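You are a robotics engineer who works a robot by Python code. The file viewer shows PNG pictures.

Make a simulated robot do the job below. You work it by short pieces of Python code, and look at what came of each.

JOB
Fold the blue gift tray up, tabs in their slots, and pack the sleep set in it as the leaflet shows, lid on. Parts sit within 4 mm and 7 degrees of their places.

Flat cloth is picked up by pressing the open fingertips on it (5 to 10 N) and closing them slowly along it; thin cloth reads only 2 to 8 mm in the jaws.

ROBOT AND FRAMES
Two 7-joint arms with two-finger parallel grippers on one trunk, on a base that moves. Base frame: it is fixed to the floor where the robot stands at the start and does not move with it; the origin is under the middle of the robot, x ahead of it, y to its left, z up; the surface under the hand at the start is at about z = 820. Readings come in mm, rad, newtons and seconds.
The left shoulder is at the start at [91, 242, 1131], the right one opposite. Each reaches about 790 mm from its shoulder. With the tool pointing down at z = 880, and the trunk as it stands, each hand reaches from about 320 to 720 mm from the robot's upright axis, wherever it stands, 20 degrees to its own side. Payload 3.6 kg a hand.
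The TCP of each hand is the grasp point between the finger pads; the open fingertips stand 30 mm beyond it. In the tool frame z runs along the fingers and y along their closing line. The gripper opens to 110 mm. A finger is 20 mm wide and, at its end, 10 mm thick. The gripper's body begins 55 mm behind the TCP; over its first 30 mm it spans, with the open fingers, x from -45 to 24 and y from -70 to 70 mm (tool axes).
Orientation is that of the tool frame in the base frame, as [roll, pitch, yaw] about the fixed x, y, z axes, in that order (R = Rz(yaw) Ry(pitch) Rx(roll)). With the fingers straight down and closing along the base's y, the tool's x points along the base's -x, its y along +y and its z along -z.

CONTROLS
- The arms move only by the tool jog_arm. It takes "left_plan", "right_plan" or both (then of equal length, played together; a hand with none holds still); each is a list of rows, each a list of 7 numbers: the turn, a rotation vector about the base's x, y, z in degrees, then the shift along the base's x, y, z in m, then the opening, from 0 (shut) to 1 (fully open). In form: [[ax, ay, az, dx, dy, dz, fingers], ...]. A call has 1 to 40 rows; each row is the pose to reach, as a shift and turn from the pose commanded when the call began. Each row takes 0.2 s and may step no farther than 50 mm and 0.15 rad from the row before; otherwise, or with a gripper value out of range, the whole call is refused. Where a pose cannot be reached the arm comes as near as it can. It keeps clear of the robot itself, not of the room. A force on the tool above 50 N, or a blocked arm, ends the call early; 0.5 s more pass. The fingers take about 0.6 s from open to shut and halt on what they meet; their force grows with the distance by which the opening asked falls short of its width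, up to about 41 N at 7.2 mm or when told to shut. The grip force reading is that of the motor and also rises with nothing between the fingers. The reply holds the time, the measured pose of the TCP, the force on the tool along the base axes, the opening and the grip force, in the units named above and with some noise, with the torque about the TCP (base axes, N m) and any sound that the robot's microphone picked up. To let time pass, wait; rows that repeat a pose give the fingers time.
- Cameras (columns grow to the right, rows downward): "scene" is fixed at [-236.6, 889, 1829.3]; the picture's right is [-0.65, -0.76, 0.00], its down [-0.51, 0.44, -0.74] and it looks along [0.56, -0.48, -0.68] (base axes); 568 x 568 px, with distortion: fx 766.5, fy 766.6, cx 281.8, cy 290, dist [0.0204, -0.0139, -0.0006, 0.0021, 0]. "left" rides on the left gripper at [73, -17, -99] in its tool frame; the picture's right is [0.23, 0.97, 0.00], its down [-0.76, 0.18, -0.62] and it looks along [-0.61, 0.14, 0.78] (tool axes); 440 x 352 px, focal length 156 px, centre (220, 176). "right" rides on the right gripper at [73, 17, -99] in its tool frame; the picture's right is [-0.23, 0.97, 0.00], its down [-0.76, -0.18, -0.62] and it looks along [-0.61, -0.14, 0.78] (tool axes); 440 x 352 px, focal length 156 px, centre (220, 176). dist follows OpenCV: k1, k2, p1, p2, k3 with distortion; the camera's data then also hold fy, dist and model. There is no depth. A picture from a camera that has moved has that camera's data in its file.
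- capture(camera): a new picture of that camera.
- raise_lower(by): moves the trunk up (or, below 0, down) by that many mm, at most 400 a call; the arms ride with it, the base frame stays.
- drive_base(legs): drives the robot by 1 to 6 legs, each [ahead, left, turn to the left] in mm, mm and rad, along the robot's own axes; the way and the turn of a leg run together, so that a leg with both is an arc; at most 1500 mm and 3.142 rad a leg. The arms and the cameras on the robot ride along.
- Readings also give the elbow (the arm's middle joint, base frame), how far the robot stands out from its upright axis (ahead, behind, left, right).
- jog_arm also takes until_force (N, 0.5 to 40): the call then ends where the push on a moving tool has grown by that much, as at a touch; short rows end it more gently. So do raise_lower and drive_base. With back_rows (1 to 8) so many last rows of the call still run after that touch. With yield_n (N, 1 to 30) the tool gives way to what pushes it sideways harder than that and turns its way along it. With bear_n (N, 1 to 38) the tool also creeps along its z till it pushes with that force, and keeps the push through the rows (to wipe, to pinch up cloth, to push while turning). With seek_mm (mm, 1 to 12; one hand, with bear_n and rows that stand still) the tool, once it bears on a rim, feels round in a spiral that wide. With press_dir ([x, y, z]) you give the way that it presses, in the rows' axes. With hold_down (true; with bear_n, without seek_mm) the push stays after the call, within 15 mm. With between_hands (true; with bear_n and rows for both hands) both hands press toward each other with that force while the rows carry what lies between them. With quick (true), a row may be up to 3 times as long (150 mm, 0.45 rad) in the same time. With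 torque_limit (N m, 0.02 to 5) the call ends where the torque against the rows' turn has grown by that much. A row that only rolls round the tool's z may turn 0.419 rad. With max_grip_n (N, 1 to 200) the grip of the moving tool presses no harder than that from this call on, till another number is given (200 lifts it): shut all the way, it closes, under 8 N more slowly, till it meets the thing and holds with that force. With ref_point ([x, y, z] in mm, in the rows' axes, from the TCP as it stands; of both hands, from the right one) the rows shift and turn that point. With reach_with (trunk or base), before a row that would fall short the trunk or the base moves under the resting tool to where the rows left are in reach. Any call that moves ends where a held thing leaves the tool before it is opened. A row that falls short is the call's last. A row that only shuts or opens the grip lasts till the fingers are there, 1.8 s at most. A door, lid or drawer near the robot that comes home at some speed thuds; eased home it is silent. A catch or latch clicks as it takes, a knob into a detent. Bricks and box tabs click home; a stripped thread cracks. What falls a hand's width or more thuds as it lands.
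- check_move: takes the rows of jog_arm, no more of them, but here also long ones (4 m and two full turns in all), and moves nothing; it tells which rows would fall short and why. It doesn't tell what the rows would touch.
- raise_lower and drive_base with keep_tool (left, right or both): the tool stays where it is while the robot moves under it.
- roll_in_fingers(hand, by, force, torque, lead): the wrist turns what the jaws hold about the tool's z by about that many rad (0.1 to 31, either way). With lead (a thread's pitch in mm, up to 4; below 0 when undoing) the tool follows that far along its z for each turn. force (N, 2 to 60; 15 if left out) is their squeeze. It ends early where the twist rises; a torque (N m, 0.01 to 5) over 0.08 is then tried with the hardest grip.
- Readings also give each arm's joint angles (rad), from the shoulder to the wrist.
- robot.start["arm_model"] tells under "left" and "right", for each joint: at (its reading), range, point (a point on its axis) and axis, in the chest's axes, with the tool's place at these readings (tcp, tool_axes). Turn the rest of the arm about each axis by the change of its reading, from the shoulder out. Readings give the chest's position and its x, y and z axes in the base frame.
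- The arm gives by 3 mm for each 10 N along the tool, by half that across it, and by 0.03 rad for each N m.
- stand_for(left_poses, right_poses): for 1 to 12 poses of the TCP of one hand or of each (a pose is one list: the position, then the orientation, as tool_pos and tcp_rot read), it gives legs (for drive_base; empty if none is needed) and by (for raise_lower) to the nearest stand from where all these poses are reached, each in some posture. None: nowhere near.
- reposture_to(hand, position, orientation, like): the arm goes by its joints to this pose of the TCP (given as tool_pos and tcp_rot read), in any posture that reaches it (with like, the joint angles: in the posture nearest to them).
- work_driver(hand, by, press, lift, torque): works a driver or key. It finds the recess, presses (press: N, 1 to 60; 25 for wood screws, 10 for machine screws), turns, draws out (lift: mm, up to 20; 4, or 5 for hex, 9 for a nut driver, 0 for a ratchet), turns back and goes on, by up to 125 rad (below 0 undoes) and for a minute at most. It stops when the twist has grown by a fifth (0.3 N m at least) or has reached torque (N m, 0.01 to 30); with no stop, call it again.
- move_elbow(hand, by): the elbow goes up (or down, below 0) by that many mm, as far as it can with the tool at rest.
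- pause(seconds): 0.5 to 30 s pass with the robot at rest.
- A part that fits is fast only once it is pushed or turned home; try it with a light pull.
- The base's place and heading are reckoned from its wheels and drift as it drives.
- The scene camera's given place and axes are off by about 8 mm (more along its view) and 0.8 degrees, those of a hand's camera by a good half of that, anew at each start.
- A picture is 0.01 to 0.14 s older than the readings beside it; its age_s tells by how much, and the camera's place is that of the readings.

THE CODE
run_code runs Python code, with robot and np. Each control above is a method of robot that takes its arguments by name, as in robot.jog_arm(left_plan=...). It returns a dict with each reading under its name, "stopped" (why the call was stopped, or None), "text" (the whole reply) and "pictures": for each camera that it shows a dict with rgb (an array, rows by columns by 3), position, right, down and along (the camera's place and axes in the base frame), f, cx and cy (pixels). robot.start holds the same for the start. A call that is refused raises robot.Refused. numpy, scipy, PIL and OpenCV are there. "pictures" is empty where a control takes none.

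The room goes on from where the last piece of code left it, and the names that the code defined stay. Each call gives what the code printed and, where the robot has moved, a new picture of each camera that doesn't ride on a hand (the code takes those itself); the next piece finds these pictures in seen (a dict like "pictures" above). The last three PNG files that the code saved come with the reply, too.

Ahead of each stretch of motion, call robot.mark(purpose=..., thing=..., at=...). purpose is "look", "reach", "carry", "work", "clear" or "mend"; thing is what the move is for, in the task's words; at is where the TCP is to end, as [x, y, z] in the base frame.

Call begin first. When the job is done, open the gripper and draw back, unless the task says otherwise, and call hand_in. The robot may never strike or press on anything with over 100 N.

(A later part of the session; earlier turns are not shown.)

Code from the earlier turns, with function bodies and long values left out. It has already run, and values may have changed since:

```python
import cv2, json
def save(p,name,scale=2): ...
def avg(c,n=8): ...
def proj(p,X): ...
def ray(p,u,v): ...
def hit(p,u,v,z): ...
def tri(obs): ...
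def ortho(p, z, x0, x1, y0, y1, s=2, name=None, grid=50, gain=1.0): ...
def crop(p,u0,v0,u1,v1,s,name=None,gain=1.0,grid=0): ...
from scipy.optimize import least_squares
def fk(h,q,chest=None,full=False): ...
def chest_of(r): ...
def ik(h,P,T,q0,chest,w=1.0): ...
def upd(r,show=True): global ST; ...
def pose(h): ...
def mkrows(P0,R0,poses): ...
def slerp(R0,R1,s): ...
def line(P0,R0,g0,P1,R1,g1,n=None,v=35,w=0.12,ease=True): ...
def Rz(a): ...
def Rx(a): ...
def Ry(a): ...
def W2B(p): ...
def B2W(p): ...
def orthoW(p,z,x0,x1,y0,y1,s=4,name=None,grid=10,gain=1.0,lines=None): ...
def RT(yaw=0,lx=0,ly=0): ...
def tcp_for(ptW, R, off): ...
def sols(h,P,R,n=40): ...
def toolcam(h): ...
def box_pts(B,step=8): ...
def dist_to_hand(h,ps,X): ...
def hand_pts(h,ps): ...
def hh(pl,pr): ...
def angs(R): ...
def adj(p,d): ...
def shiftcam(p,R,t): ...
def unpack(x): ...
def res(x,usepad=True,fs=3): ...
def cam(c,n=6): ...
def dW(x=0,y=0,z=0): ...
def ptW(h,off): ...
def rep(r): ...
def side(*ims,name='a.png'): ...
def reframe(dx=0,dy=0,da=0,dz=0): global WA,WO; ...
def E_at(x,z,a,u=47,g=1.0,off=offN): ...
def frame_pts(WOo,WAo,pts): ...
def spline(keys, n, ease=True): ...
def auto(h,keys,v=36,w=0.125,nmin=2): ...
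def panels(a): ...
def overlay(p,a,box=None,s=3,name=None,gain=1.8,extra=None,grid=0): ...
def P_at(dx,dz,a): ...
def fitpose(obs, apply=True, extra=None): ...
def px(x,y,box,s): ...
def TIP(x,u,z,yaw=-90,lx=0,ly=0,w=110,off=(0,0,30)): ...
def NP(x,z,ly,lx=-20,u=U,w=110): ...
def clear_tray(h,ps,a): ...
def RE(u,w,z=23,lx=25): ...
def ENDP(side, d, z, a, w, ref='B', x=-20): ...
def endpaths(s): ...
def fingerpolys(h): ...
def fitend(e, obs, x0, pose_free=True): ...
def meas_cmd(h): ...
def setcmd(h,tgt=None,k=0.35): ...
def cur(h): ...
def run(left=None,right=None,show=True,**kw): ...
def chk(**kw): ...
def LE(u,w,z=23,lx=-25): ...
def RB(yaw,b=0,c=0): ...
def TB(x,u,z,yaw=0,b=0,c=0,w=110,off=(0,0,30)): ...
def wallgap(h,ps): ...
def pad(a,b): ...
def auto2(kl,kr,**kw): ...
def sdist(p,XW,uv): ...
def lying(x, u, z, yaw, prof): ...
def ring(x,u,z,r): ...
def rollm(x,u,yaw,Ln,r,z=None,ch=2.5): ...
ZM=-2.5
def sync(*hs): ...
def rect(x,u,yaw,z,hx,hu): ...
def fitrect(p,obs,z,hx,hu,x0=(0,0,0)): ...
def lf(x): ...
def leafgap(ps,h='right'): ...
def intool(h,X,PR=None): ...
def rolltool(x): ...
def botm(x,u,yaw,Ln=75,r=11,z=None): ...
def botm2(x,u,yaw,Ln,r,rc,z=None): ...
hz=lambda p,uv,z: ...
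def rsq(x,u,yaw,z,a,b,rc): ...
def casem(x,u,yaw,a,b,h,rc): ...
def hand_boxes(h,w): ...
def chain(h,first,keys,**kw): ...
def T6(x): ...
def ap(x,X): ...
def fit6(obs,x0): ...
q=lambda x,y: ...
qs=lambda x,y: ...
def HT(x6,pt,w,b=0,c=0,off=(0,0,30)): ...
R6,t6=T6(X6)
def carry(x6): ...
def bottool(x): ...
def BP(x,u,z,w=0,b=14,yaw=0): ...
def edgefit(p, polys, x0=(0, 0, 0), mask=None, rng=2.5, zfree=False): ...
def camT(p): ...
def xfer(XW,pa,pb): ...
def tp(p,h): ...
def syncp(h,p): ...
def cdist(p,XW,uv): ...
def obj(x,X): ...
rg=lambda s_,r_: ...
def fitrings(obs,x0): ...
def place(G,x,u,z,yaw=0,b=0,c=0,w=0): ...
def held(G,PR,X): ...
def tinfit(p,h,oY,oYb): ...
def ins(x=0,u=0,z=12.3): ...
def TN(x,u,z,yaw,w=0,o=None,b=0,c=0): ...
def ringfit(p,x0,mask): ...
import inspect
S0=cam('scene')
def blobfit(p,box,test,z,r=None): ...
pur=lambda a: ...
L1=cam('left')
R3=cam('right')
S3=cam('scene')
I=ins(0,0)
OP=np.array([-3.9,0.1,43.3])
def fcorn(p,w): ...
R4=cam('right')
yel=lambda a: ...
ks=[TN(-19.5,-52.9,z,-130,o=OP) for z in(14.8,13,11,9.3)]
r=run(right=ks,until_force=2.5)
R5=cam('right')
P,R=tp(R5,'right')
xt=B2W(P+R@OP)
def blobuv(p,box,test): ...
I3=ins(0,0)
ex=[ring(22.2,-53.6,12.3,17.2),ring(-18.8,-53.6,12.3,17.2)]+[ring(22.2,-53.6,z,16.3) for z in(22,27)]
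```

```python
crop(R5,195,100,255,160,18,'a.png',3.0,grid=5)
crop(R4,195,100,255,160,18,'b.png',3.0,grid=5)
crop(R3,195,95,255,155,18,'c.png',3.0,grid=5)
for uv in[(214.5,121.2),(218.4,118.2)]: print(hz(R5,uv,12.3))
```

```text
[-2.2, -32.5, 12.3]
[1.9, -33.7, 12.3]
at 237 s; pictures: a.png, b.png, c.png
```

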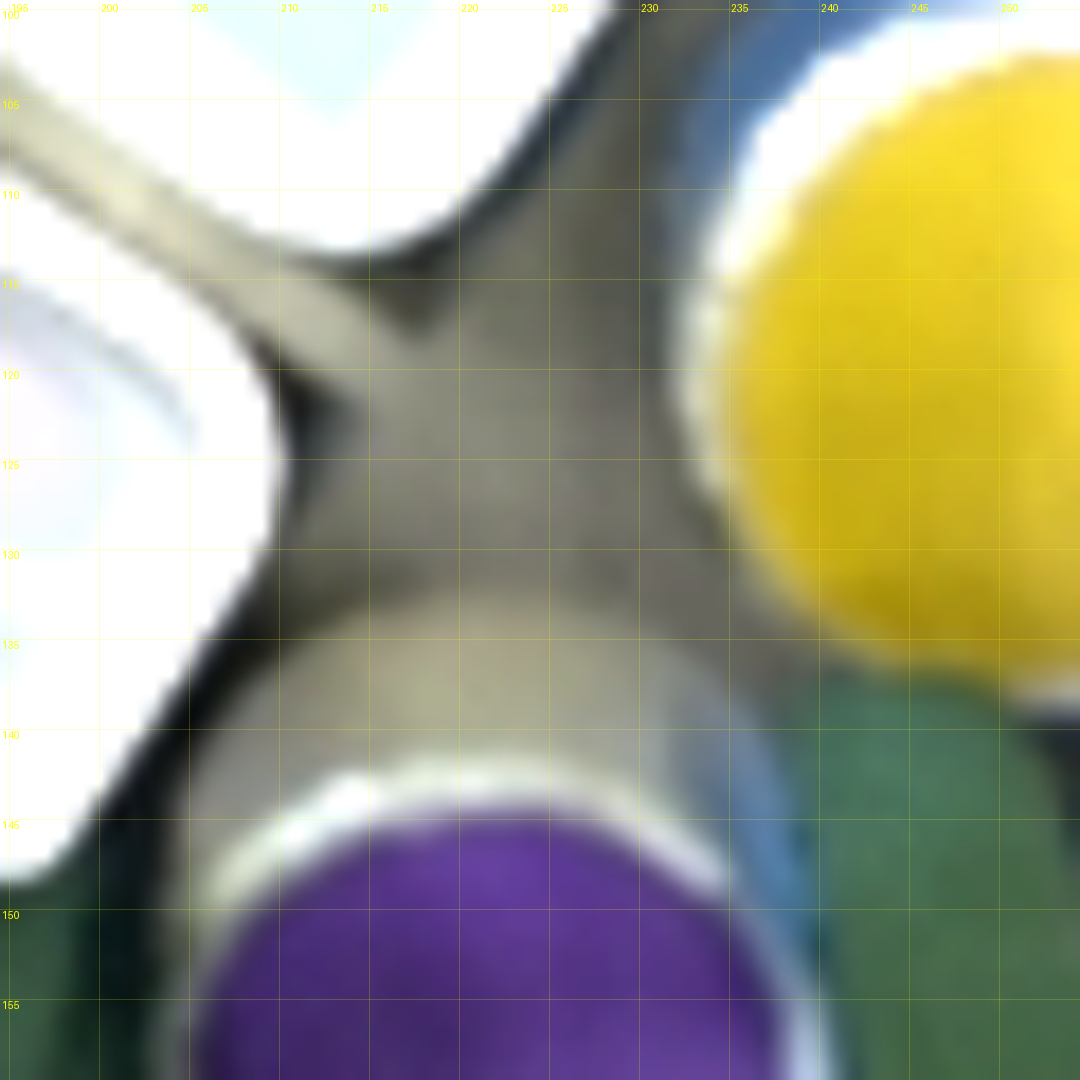

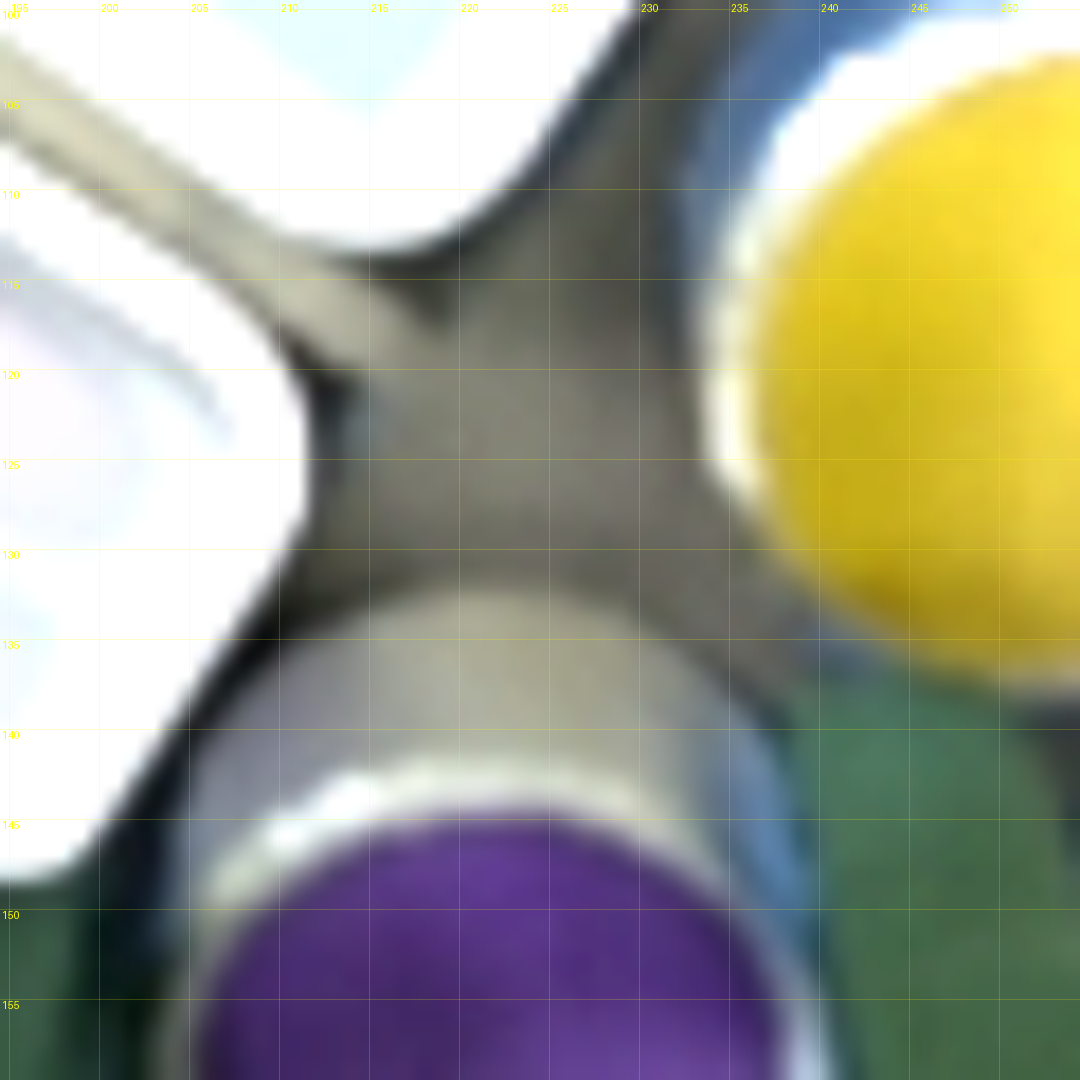

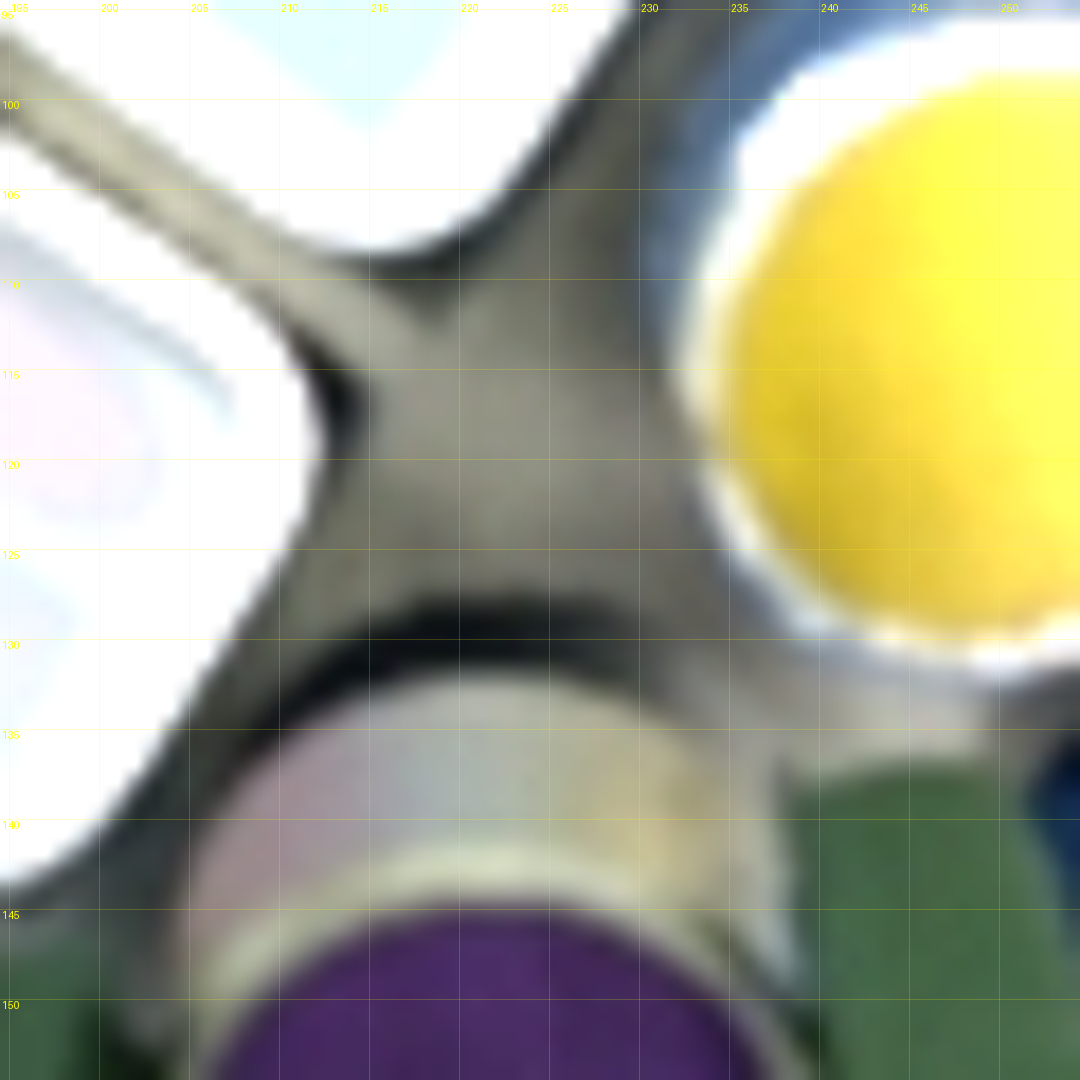

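```python
c3=np.mean([hz(R3,uv,12.3) for uv in[(215.5,116.3),(219,113)]],0);c5=np.mean([hz(R5,uv,12.3) for uv in[(214.6,121.8),(218,118.7)]],0)
rim=np.array([hz(R3,uv,12.3) for uv in[(221.5,127.6),(215,129.2),(211,132),(228,128.6),(209.3,134.5)]])
f=least_squares(lambda x:np.hypot(rim[:,0]-x[0],rim[:,1]-x[1])-17.25,[-20,-53]);print(c3,c5,f.x,f.fun.round(2))
pk=f.x+(c5-c3)[:2];print('pocket in R5',pk)
for zz in(12,13.4):
    tb=np.array([hz(R5,uv,zz) for uv in[(221.5,132.4),(215,133.5),(210,136.3),(229,134),(234,137.5),(206,140.5)]])
    g=least_squares(lambda x:np.hypot(tb[:,0]-x[0],tb[:,1]-x[1])-16.3,[-20,-53]);print(zz,g.x,g.fun.round(2))
```

```text
[ -0.7 -32.5  12.3] [ -0.55 -33.3   12.3 ] [-21.48622701 -54.67042076] [ 0.1   0.2   0.1  -0.2  -0.28]
pocket in R5 [-21.33622701 -55.47042076]
12 [-19.96147071 -52.98123651] [-0.08 -0.08 -0.05  0.05  0.09  0.17]
13.4 [-19.5135014  -52.62011506] [-0.01 -0.02 -0.08  0.03  0.02  0.1 ]
at 237 s; pictures: none, as the robot has not moved
```

```python
syncp('right',R5)
Pc,Rc,_=cur('right')
ks=[(Pc+dW([-1.3,-2.1,dz]),Rc,0.0) for dz in(0,-1.5,-3,-4.3)]
robot.mark(purpose='carry',thing='purple tin',at=ks[-1][0].tolist())
r=run(right=ks,until_force=2.5)
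R6=cam('right')
P,R=tp(R6,'right');xt=B2W(P+R@OP);print('tin bottom',xt.round(1))
crop(R6,195,100,255,160,18,'a.png',3.0,grid=5)
crop(R6,140,40,320,220,6,'b.png',2.0)
```

```text
Traceback (most recent call last):
  File "code172", line 4, in <module>
    ks=[(Pc+dW([-1.3,-2.1,dz]),Rc,0.0) for dz in(0,-1.5,-3,-4.3)]
            ~~^^^^^^^^^^^^^^^^
  File "code24", line 2, in dW
    def dW(x=0,y=0,z=0): return Rz(WA)@np.array([x,y,z],float)
                                       ~~~~~~~~^^^^^^^^^^^^^^^
ValueError: setting an array element with a sequence. The requested array has an inhomogeneous shape after 1 dimensions. The detected shape was (3,) + inhomogeneous part.
at 237 s; pictures: none, as the robot has not moved
```

```python
ks=[(Pc+dW(-1.3,-2.1,dz),Rc,0.0) for dz in(0,-1.5,-3,-4.3)]
robot.mark(purpose='carry',thing='purple tin',at=ks[-1][0].tolist())
r=run(right=ks,until_force=2.5)
R6=cam('right')
P,R=tp(R6,'right');xt=B2W(P+R@OP);print('tin bottom',xt.round(1))
crop(R6,195,100,255,160,18,'a.png',3.0,grid=5)
crop(R6,140,40,320,220,6,'b.png',2.0)
```

```text
t 238.8 stopped: stopped in row 4 (right hand): the force on the tool changed by as much as was asked; the  {}
  left tipW [-19.6, 198.7, 92.4] ang [-50.0, 0.1, -0.0] F_W [-0.5, 1.0, 0.2] w 36.7 0.1 q [1.53, 0.82, -1.2, 1.76, 2.25, -2.25, 0.8]
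  right tipW [-16.3, -52.7, 24.2] ang [-130.2, 0.1, -0.0] F_W [-1.4, -0.6, 1.4] w 31.7 11.9 q [1.78, 0.17, -1.76, 1.44, -2.04, 1.66, -0.06]
tin bottom [-20.2 -54.   11.8]
at 239 s; pictures: scene, a.png, b.png
```

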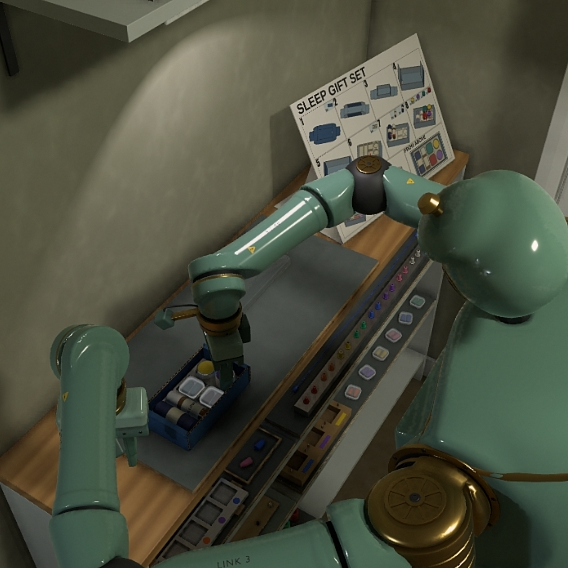

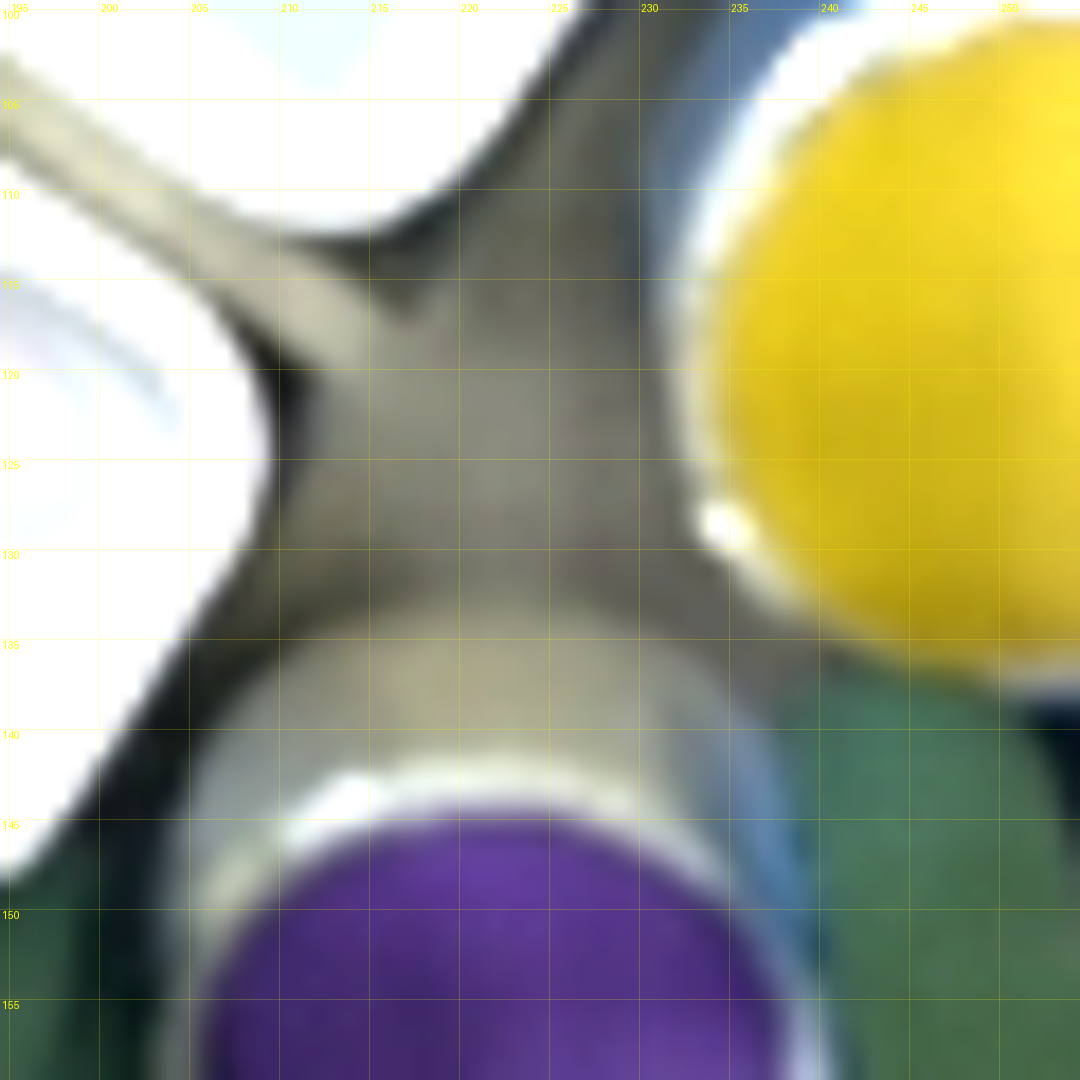

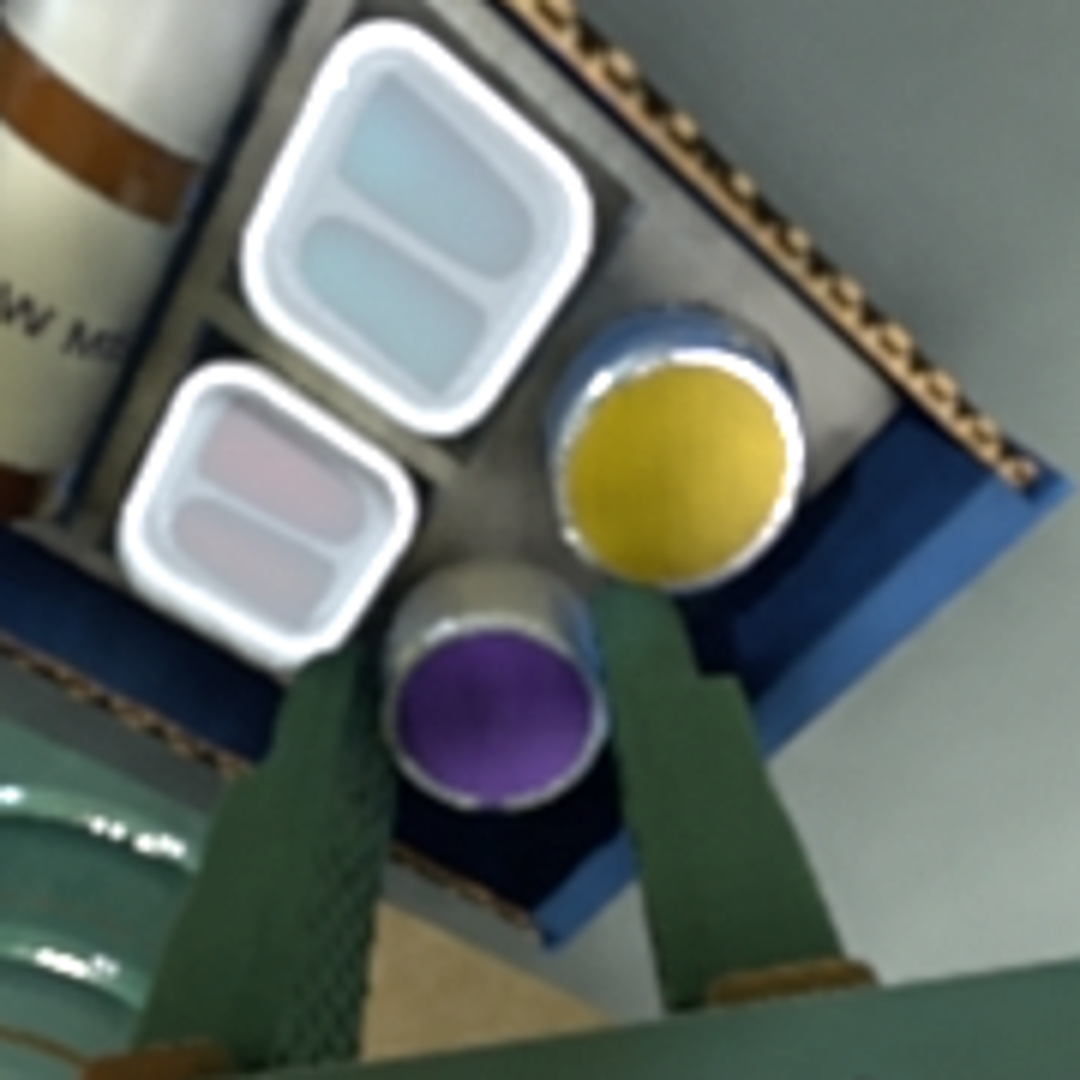

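```python
c6=np.mean([hz(R6,uv,12.3) for uv in[(213.3,120.6),(217,117.6)]],0);pk6=f.x+(c6-c3)[:2];print(c6,pk6)
for zz in(11,12.3):
    tb=np.array([hz(R6,uv,zz) for uv in[(221.5,133.3),(215,134),(210,136.7),(229,134.3),(234,137.5),(206,140.7)]])
    g=least_squares(lambda x:np.hypot(tb[:,0]-x[0],tb[:,1]-x[1])-16.3,[-20,-53]);print(zz,g.x,g.fun.round(2))
print(blobfit(R6,(225,90,280,143),yel,23.5))
print(r['text'][r['text'].find('right_tool_pos'):][:250])
print(fcorn(tp(R6,'right'),31.7).round(1))
S4=cam('scene');L4=cam('left')
crop(S4,170,340,260,430,11,'c.png',1.8)
overlay(R6,None,(130,20,330,220),5,'a.png',2.0,extra=[ring(xt[0],xt[1],xt[2],16.3)]+list(ins(0.3,-2)))
crop(L4,100,60,340,240,4,'b.png',1.5)
```

```text
[ -0.85 -32.35  12.3 ] [-21.63622701 -54.52042076]
11 [-21.03057827 -53.84267489] [-0.49 -0.05  0.02  0.15  0.3   0.32]
12.3 [-20.60669192 -53.56706216] [-0.43 -0.04 -0.03  0.15  0.26  0.33]
(array([ 19.21, -53.65,  13.55]), np.float64(0.17))
right_tool_pos: [446.4, 426.6, 886.5]
right_tcp_rot: [-3.141, -0.002, 1.143]
right_ft_force: [-1.2, -1.0, 1.4]
right_ft_torque: [0.0, -0.02, 0.0]
right_width: 31.7
right_finger_force: 11.9
right_joint angles: [1.782, 0.166, -1.759, 1.445, -2.035, 1.6
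[[-12.  -68.9  25.1]
 [  0.9 -53.6  25.1]
 [  8.5 -60.1  25. ]
 [ -4.4 -75.4  25.1]
 [-36.2 -48.4  25.2]
 [-23.3 -33.1  25.2]
 [-30.9 -26.6  25.2]
 [-43.8 -41.9  25.2]]
at 239 s; pictures: c.png, a.png, b.png
```

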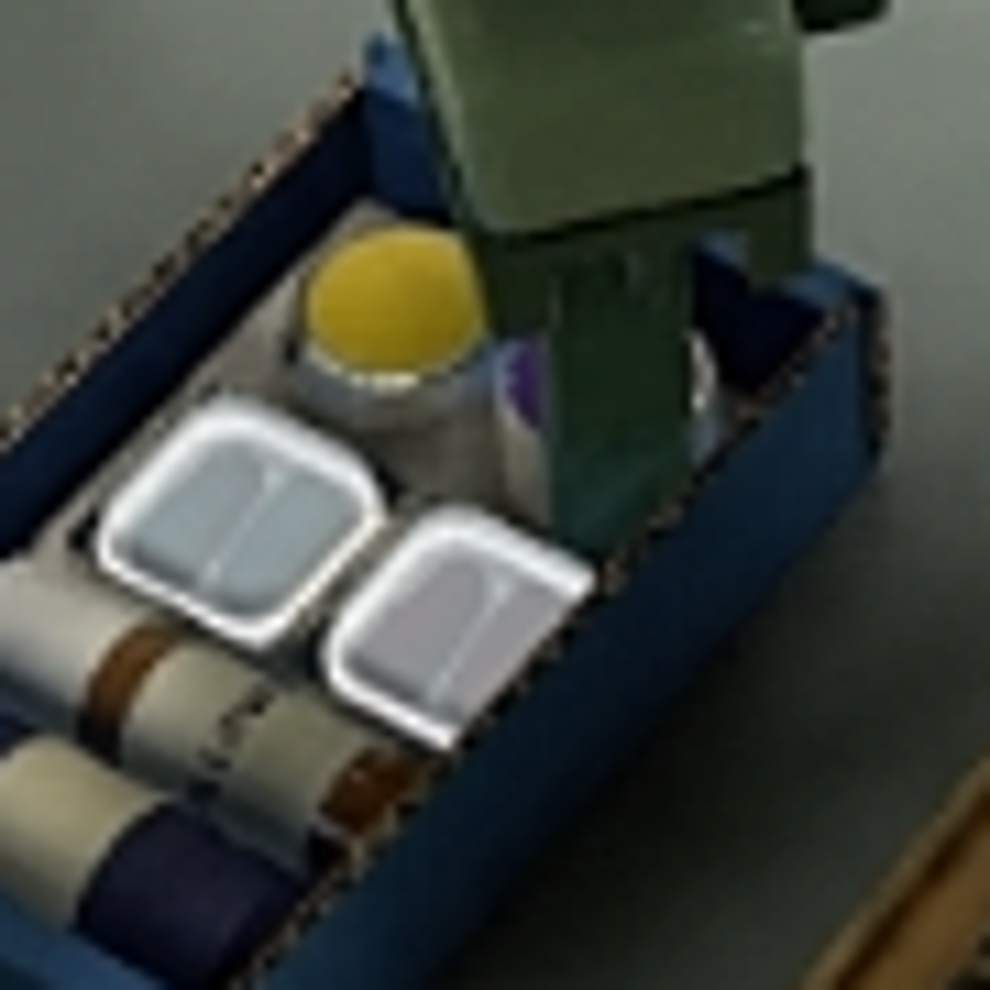

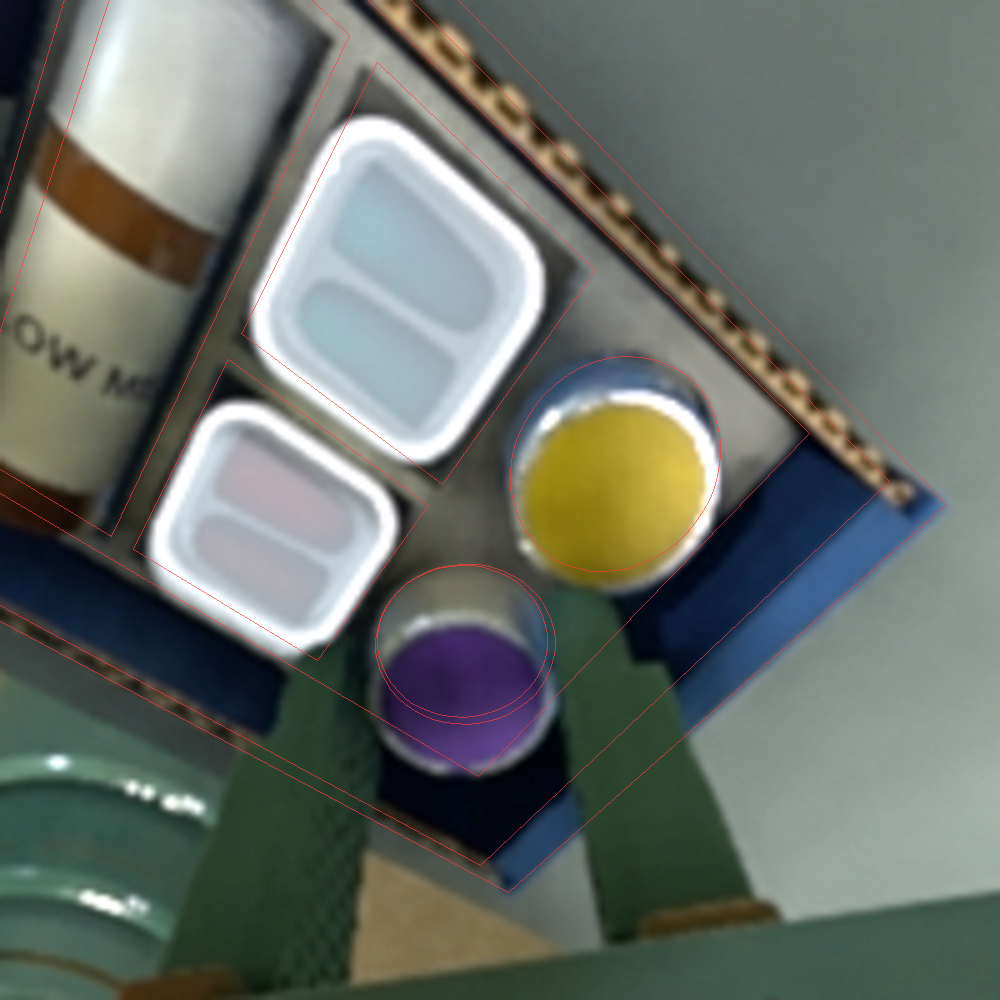

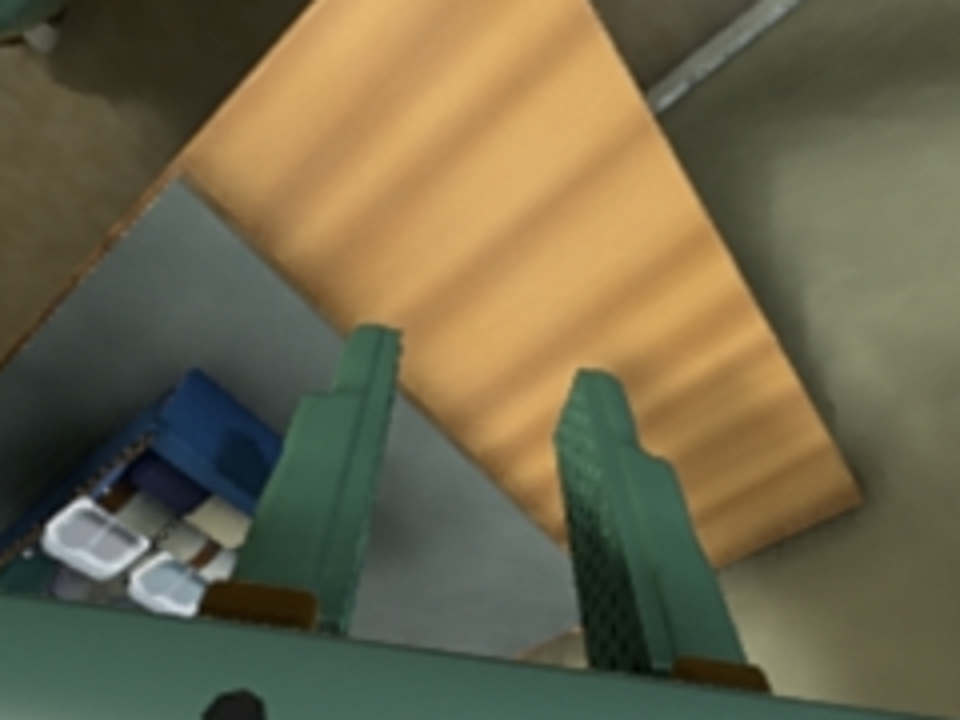

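```python
Pc,Rc,_=cur('right');tip=B2W(Pc+30*Rc[:,2]);print(tip)
ks=[TB(tip[0],tip[1],tip[2]+dz,-130,0,c,w=0) for c,dz in((-2,0.2),(-4,0.0),(-4,-0.5),(-4,-0.5))]
print([intool('right',OP,k[:2]).round(1) for k in ks], intool('right',OP,(Pc,Rc)).round(1))
robot.mark(purpose='carry',thing='purple tin',at=ks[-1][0].tolist())
r=run(right=ks,until_force=4)
R7=cam('right')
P,R=tp(R7,'right');xt=B2W(P+R@OP);print('tin bottom',xt.round(1))
crop(R7,195,100,255,160,18,'a.png',3.0,grid=5)
crop(R7,140,40,320,220,6,'b.png',2.0)
```

```text
[-15.99589734 -52.5384746   23.89465618]
[array([-18.7, -55.9,  10.9]), array([-19. , -56.3,  10.9]), array([-19. , -56.3,  10.4]), array([-19. , -56.3,  10.4])] [-18.4 -55.6  10.6]
t 239.7 stopped:  {}
  left tipW [-19.5, 198.7, 92.3] ang [-50.0, 0.1, -0.0] F_W [-0.3, -0.1, 0.2] w 36.7 0.0 q [1.53, 0.82, -1.2, 1.76, 2.25, -2.25, 0.8]
  right tipW [-18.0, -52.1, 24.0] ang [-129.9, -3.2, 2.4] F_W [0.3, -1.3, 3.3] w 31.7 11.8 q [1.8, 0.11, -1.79, 1.36, -2.0, 1.72, -0.13]
tin bottom [-22.1 -55.1  11.4]
at 240 s; pictures: scene, a.png, b.png
```

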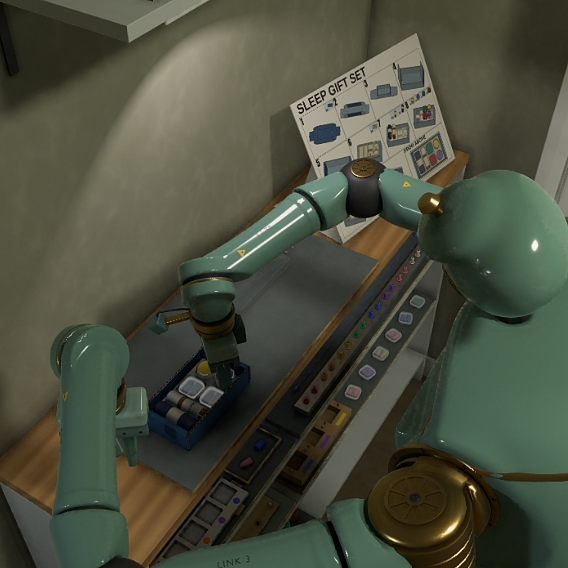

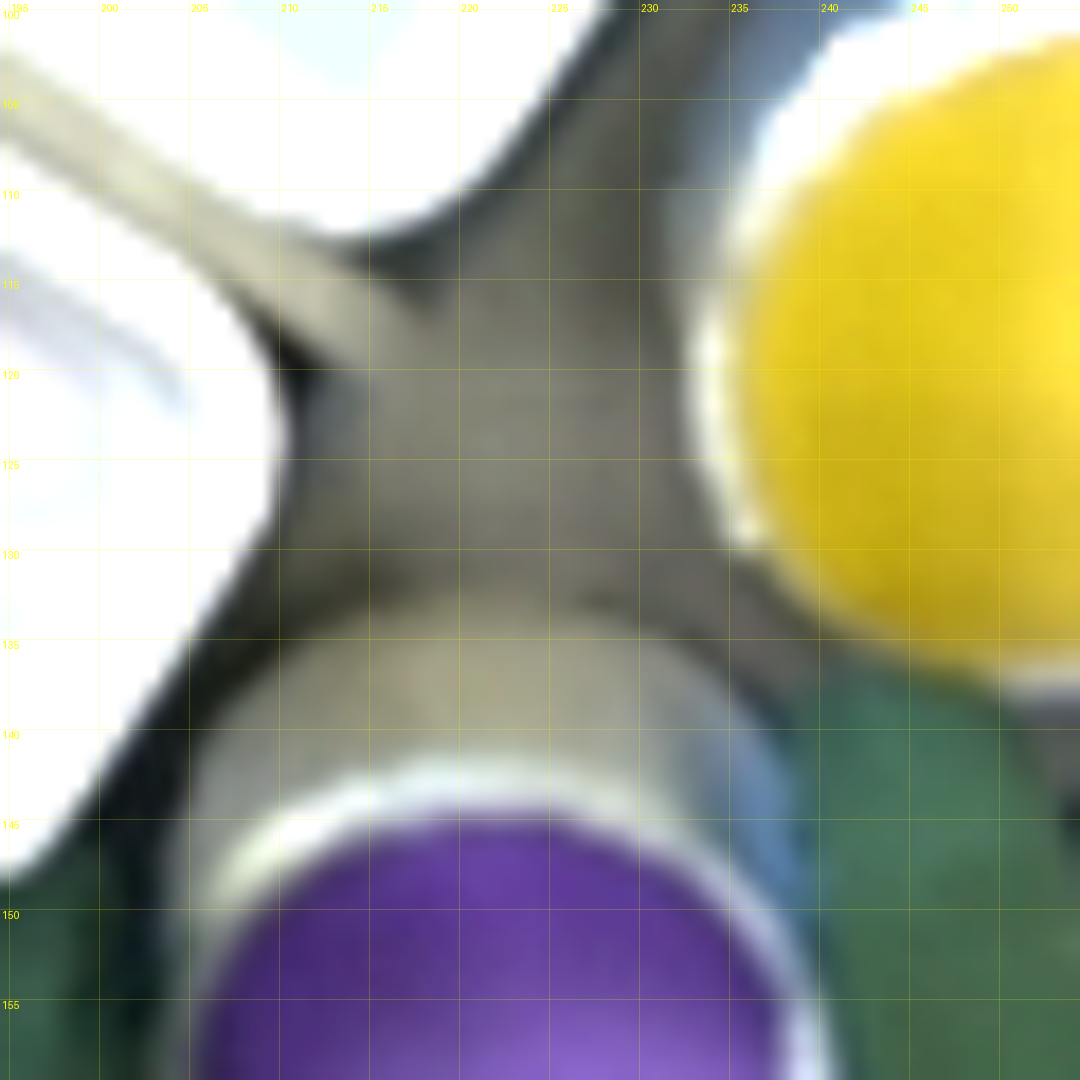

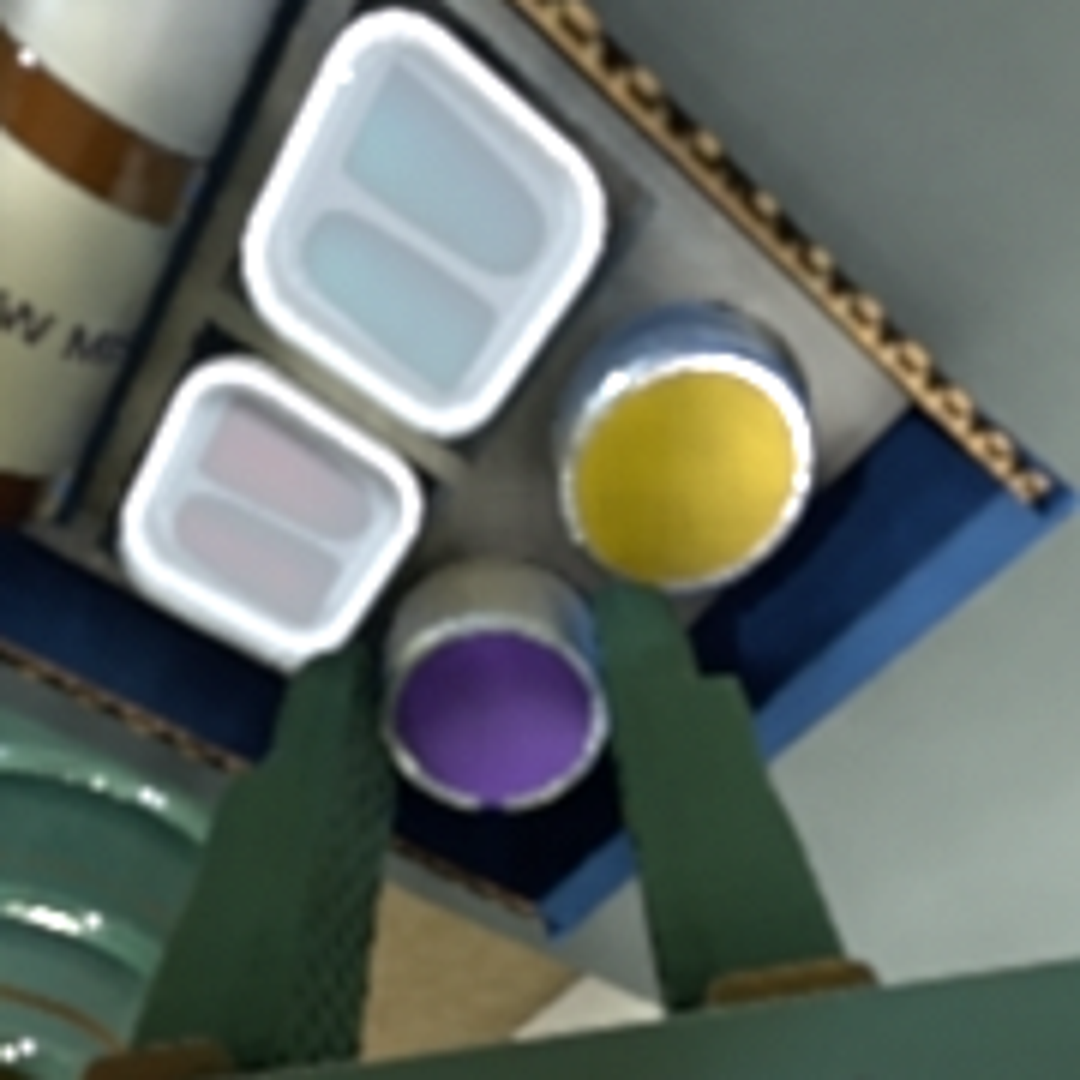

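```python
Pc,Rc,_=cur('right');g=36/110
tipc=B2W(Pc+30*Rc[:,2])
ks=[(Pc+[0,0,.5],Rc,g)]*2+[(Pc+[0,0,1.5],Rc,g)]+[TB(tipc[0]+dx,tipc[1]+dx,tipc[2]+dz,-130,0,-4,w=36) for dx,dz in((0.3,6),(1,15),(2,26),(3,34))]
robot.mark(purpose='clear',thing='purple tin',at=ks[-1][0].tolist())
r=run(right=ks)
R8=cam('right');S5b=cam('scene')
crop(R8,100,0,400,240,4,'a.png',1.8)
crop(S5b,140,335,260,455,9,'b.png',1.8)
```

```text
t 241.7 stopped:  {}
  left tipW [-19.5, 198.7, 92.3] ang [-50.0, 0.1, -0.0] F_W [0.2, -0.2, 0.2] w 36.7 0.0 q [1.53, 0.82, -1.2, 1.76, 2.25, -2.25, 0.8]
  right tipW [-14.3, -49.6, 57.7] ang [-129.9, -3.1, 2.4] F_W [-0.2, 0.4, 0.0] w 35.6 0.0 q [1.87, 0.11, -1.77, 1.36, -1.96, 1.77, -0.17]
at 242 s; pictures: scene, a.png, b.png
```

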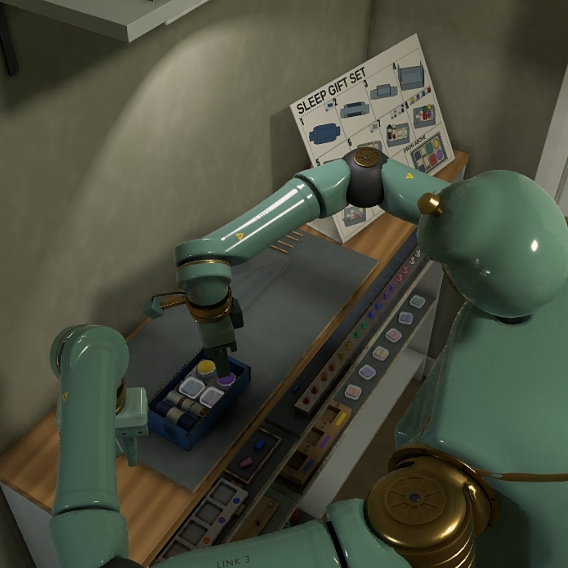

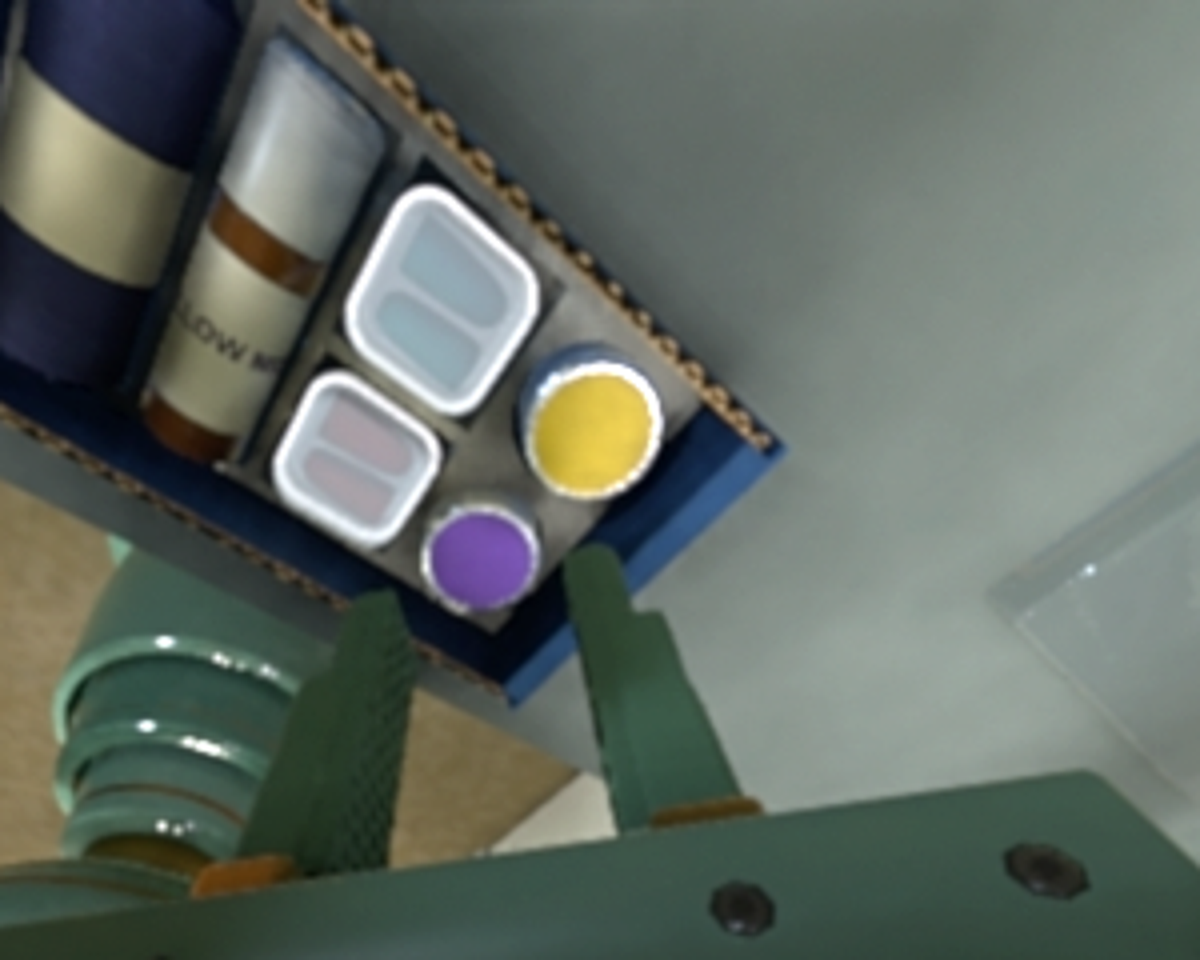

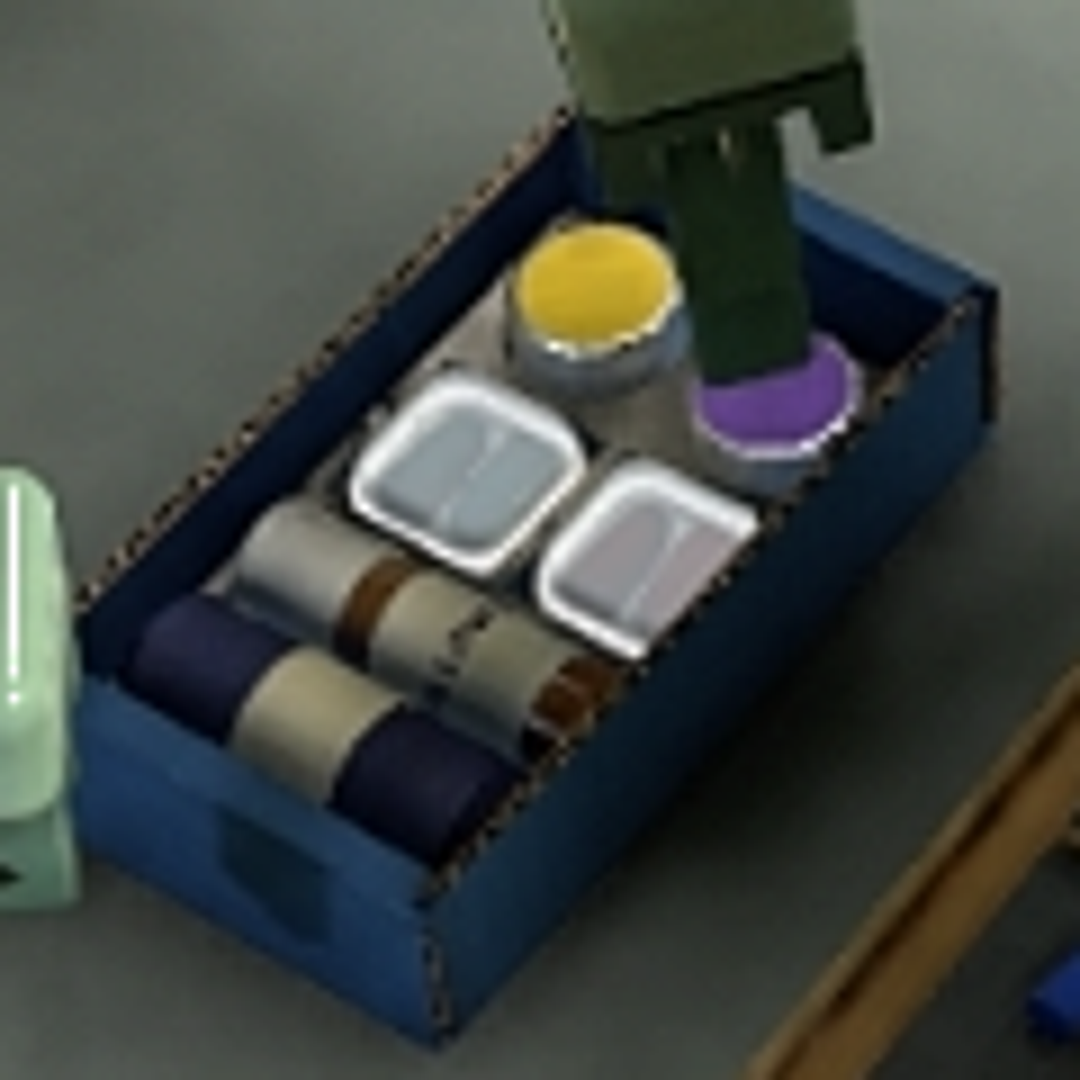

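```python
for z in(20,22,24,26):
    print(z,blobfit(R8,(225,85,275,130),yel,z)[0],blobfit(R8,(200,120,240,158),pur,z)[0],'| scene',blobfit(S5b,(194,355,220,378),yel,z)[0])
print(edgefit(R8,[I[3],I[4]]))
overlay(R8,None,(190,70,290,170),10,'a.png',1.8,extra=[ring(18.7,-55.5,12.3,17.2),ring(-22.3,-55.5,12.3,17.2),ring(18.7,-55.5,23,14),ring(-22.3,-55.5,23,14)]+ins(-1.8,-2.7)[3:5])
orthoW(S0,ZM,-20,220,-400,-200,4,'b.png',gain=2.2)
crop(R8,300,60,440,230,6,'c.png',1.8)
```

```text
20 [ 18.76 -57.42  14.08] [-22.77 -56.88  10.66] | scene [ 23.52 -57.56  14.38]
22 [ 19.09 -56.7   13.9 ] [-21.91 -56.17  10.52] | scene [ 22.36 -56.24  14.35]
24 [ 19.41 -55.98  13.72] [-21.04 -55.45  10.38] | scene [ 21.2  -54.93  14.33]
26 [ 19.74 -55.25  13.54] [-20.18 -54.73  10.24] | scene [ 20.04 -53.61  14.3 ]
(array([0.29, 1.25, 2.07, 0.42]), 71, 0.19)
at 242 s; pictures: a.png, b.png, c.png
```

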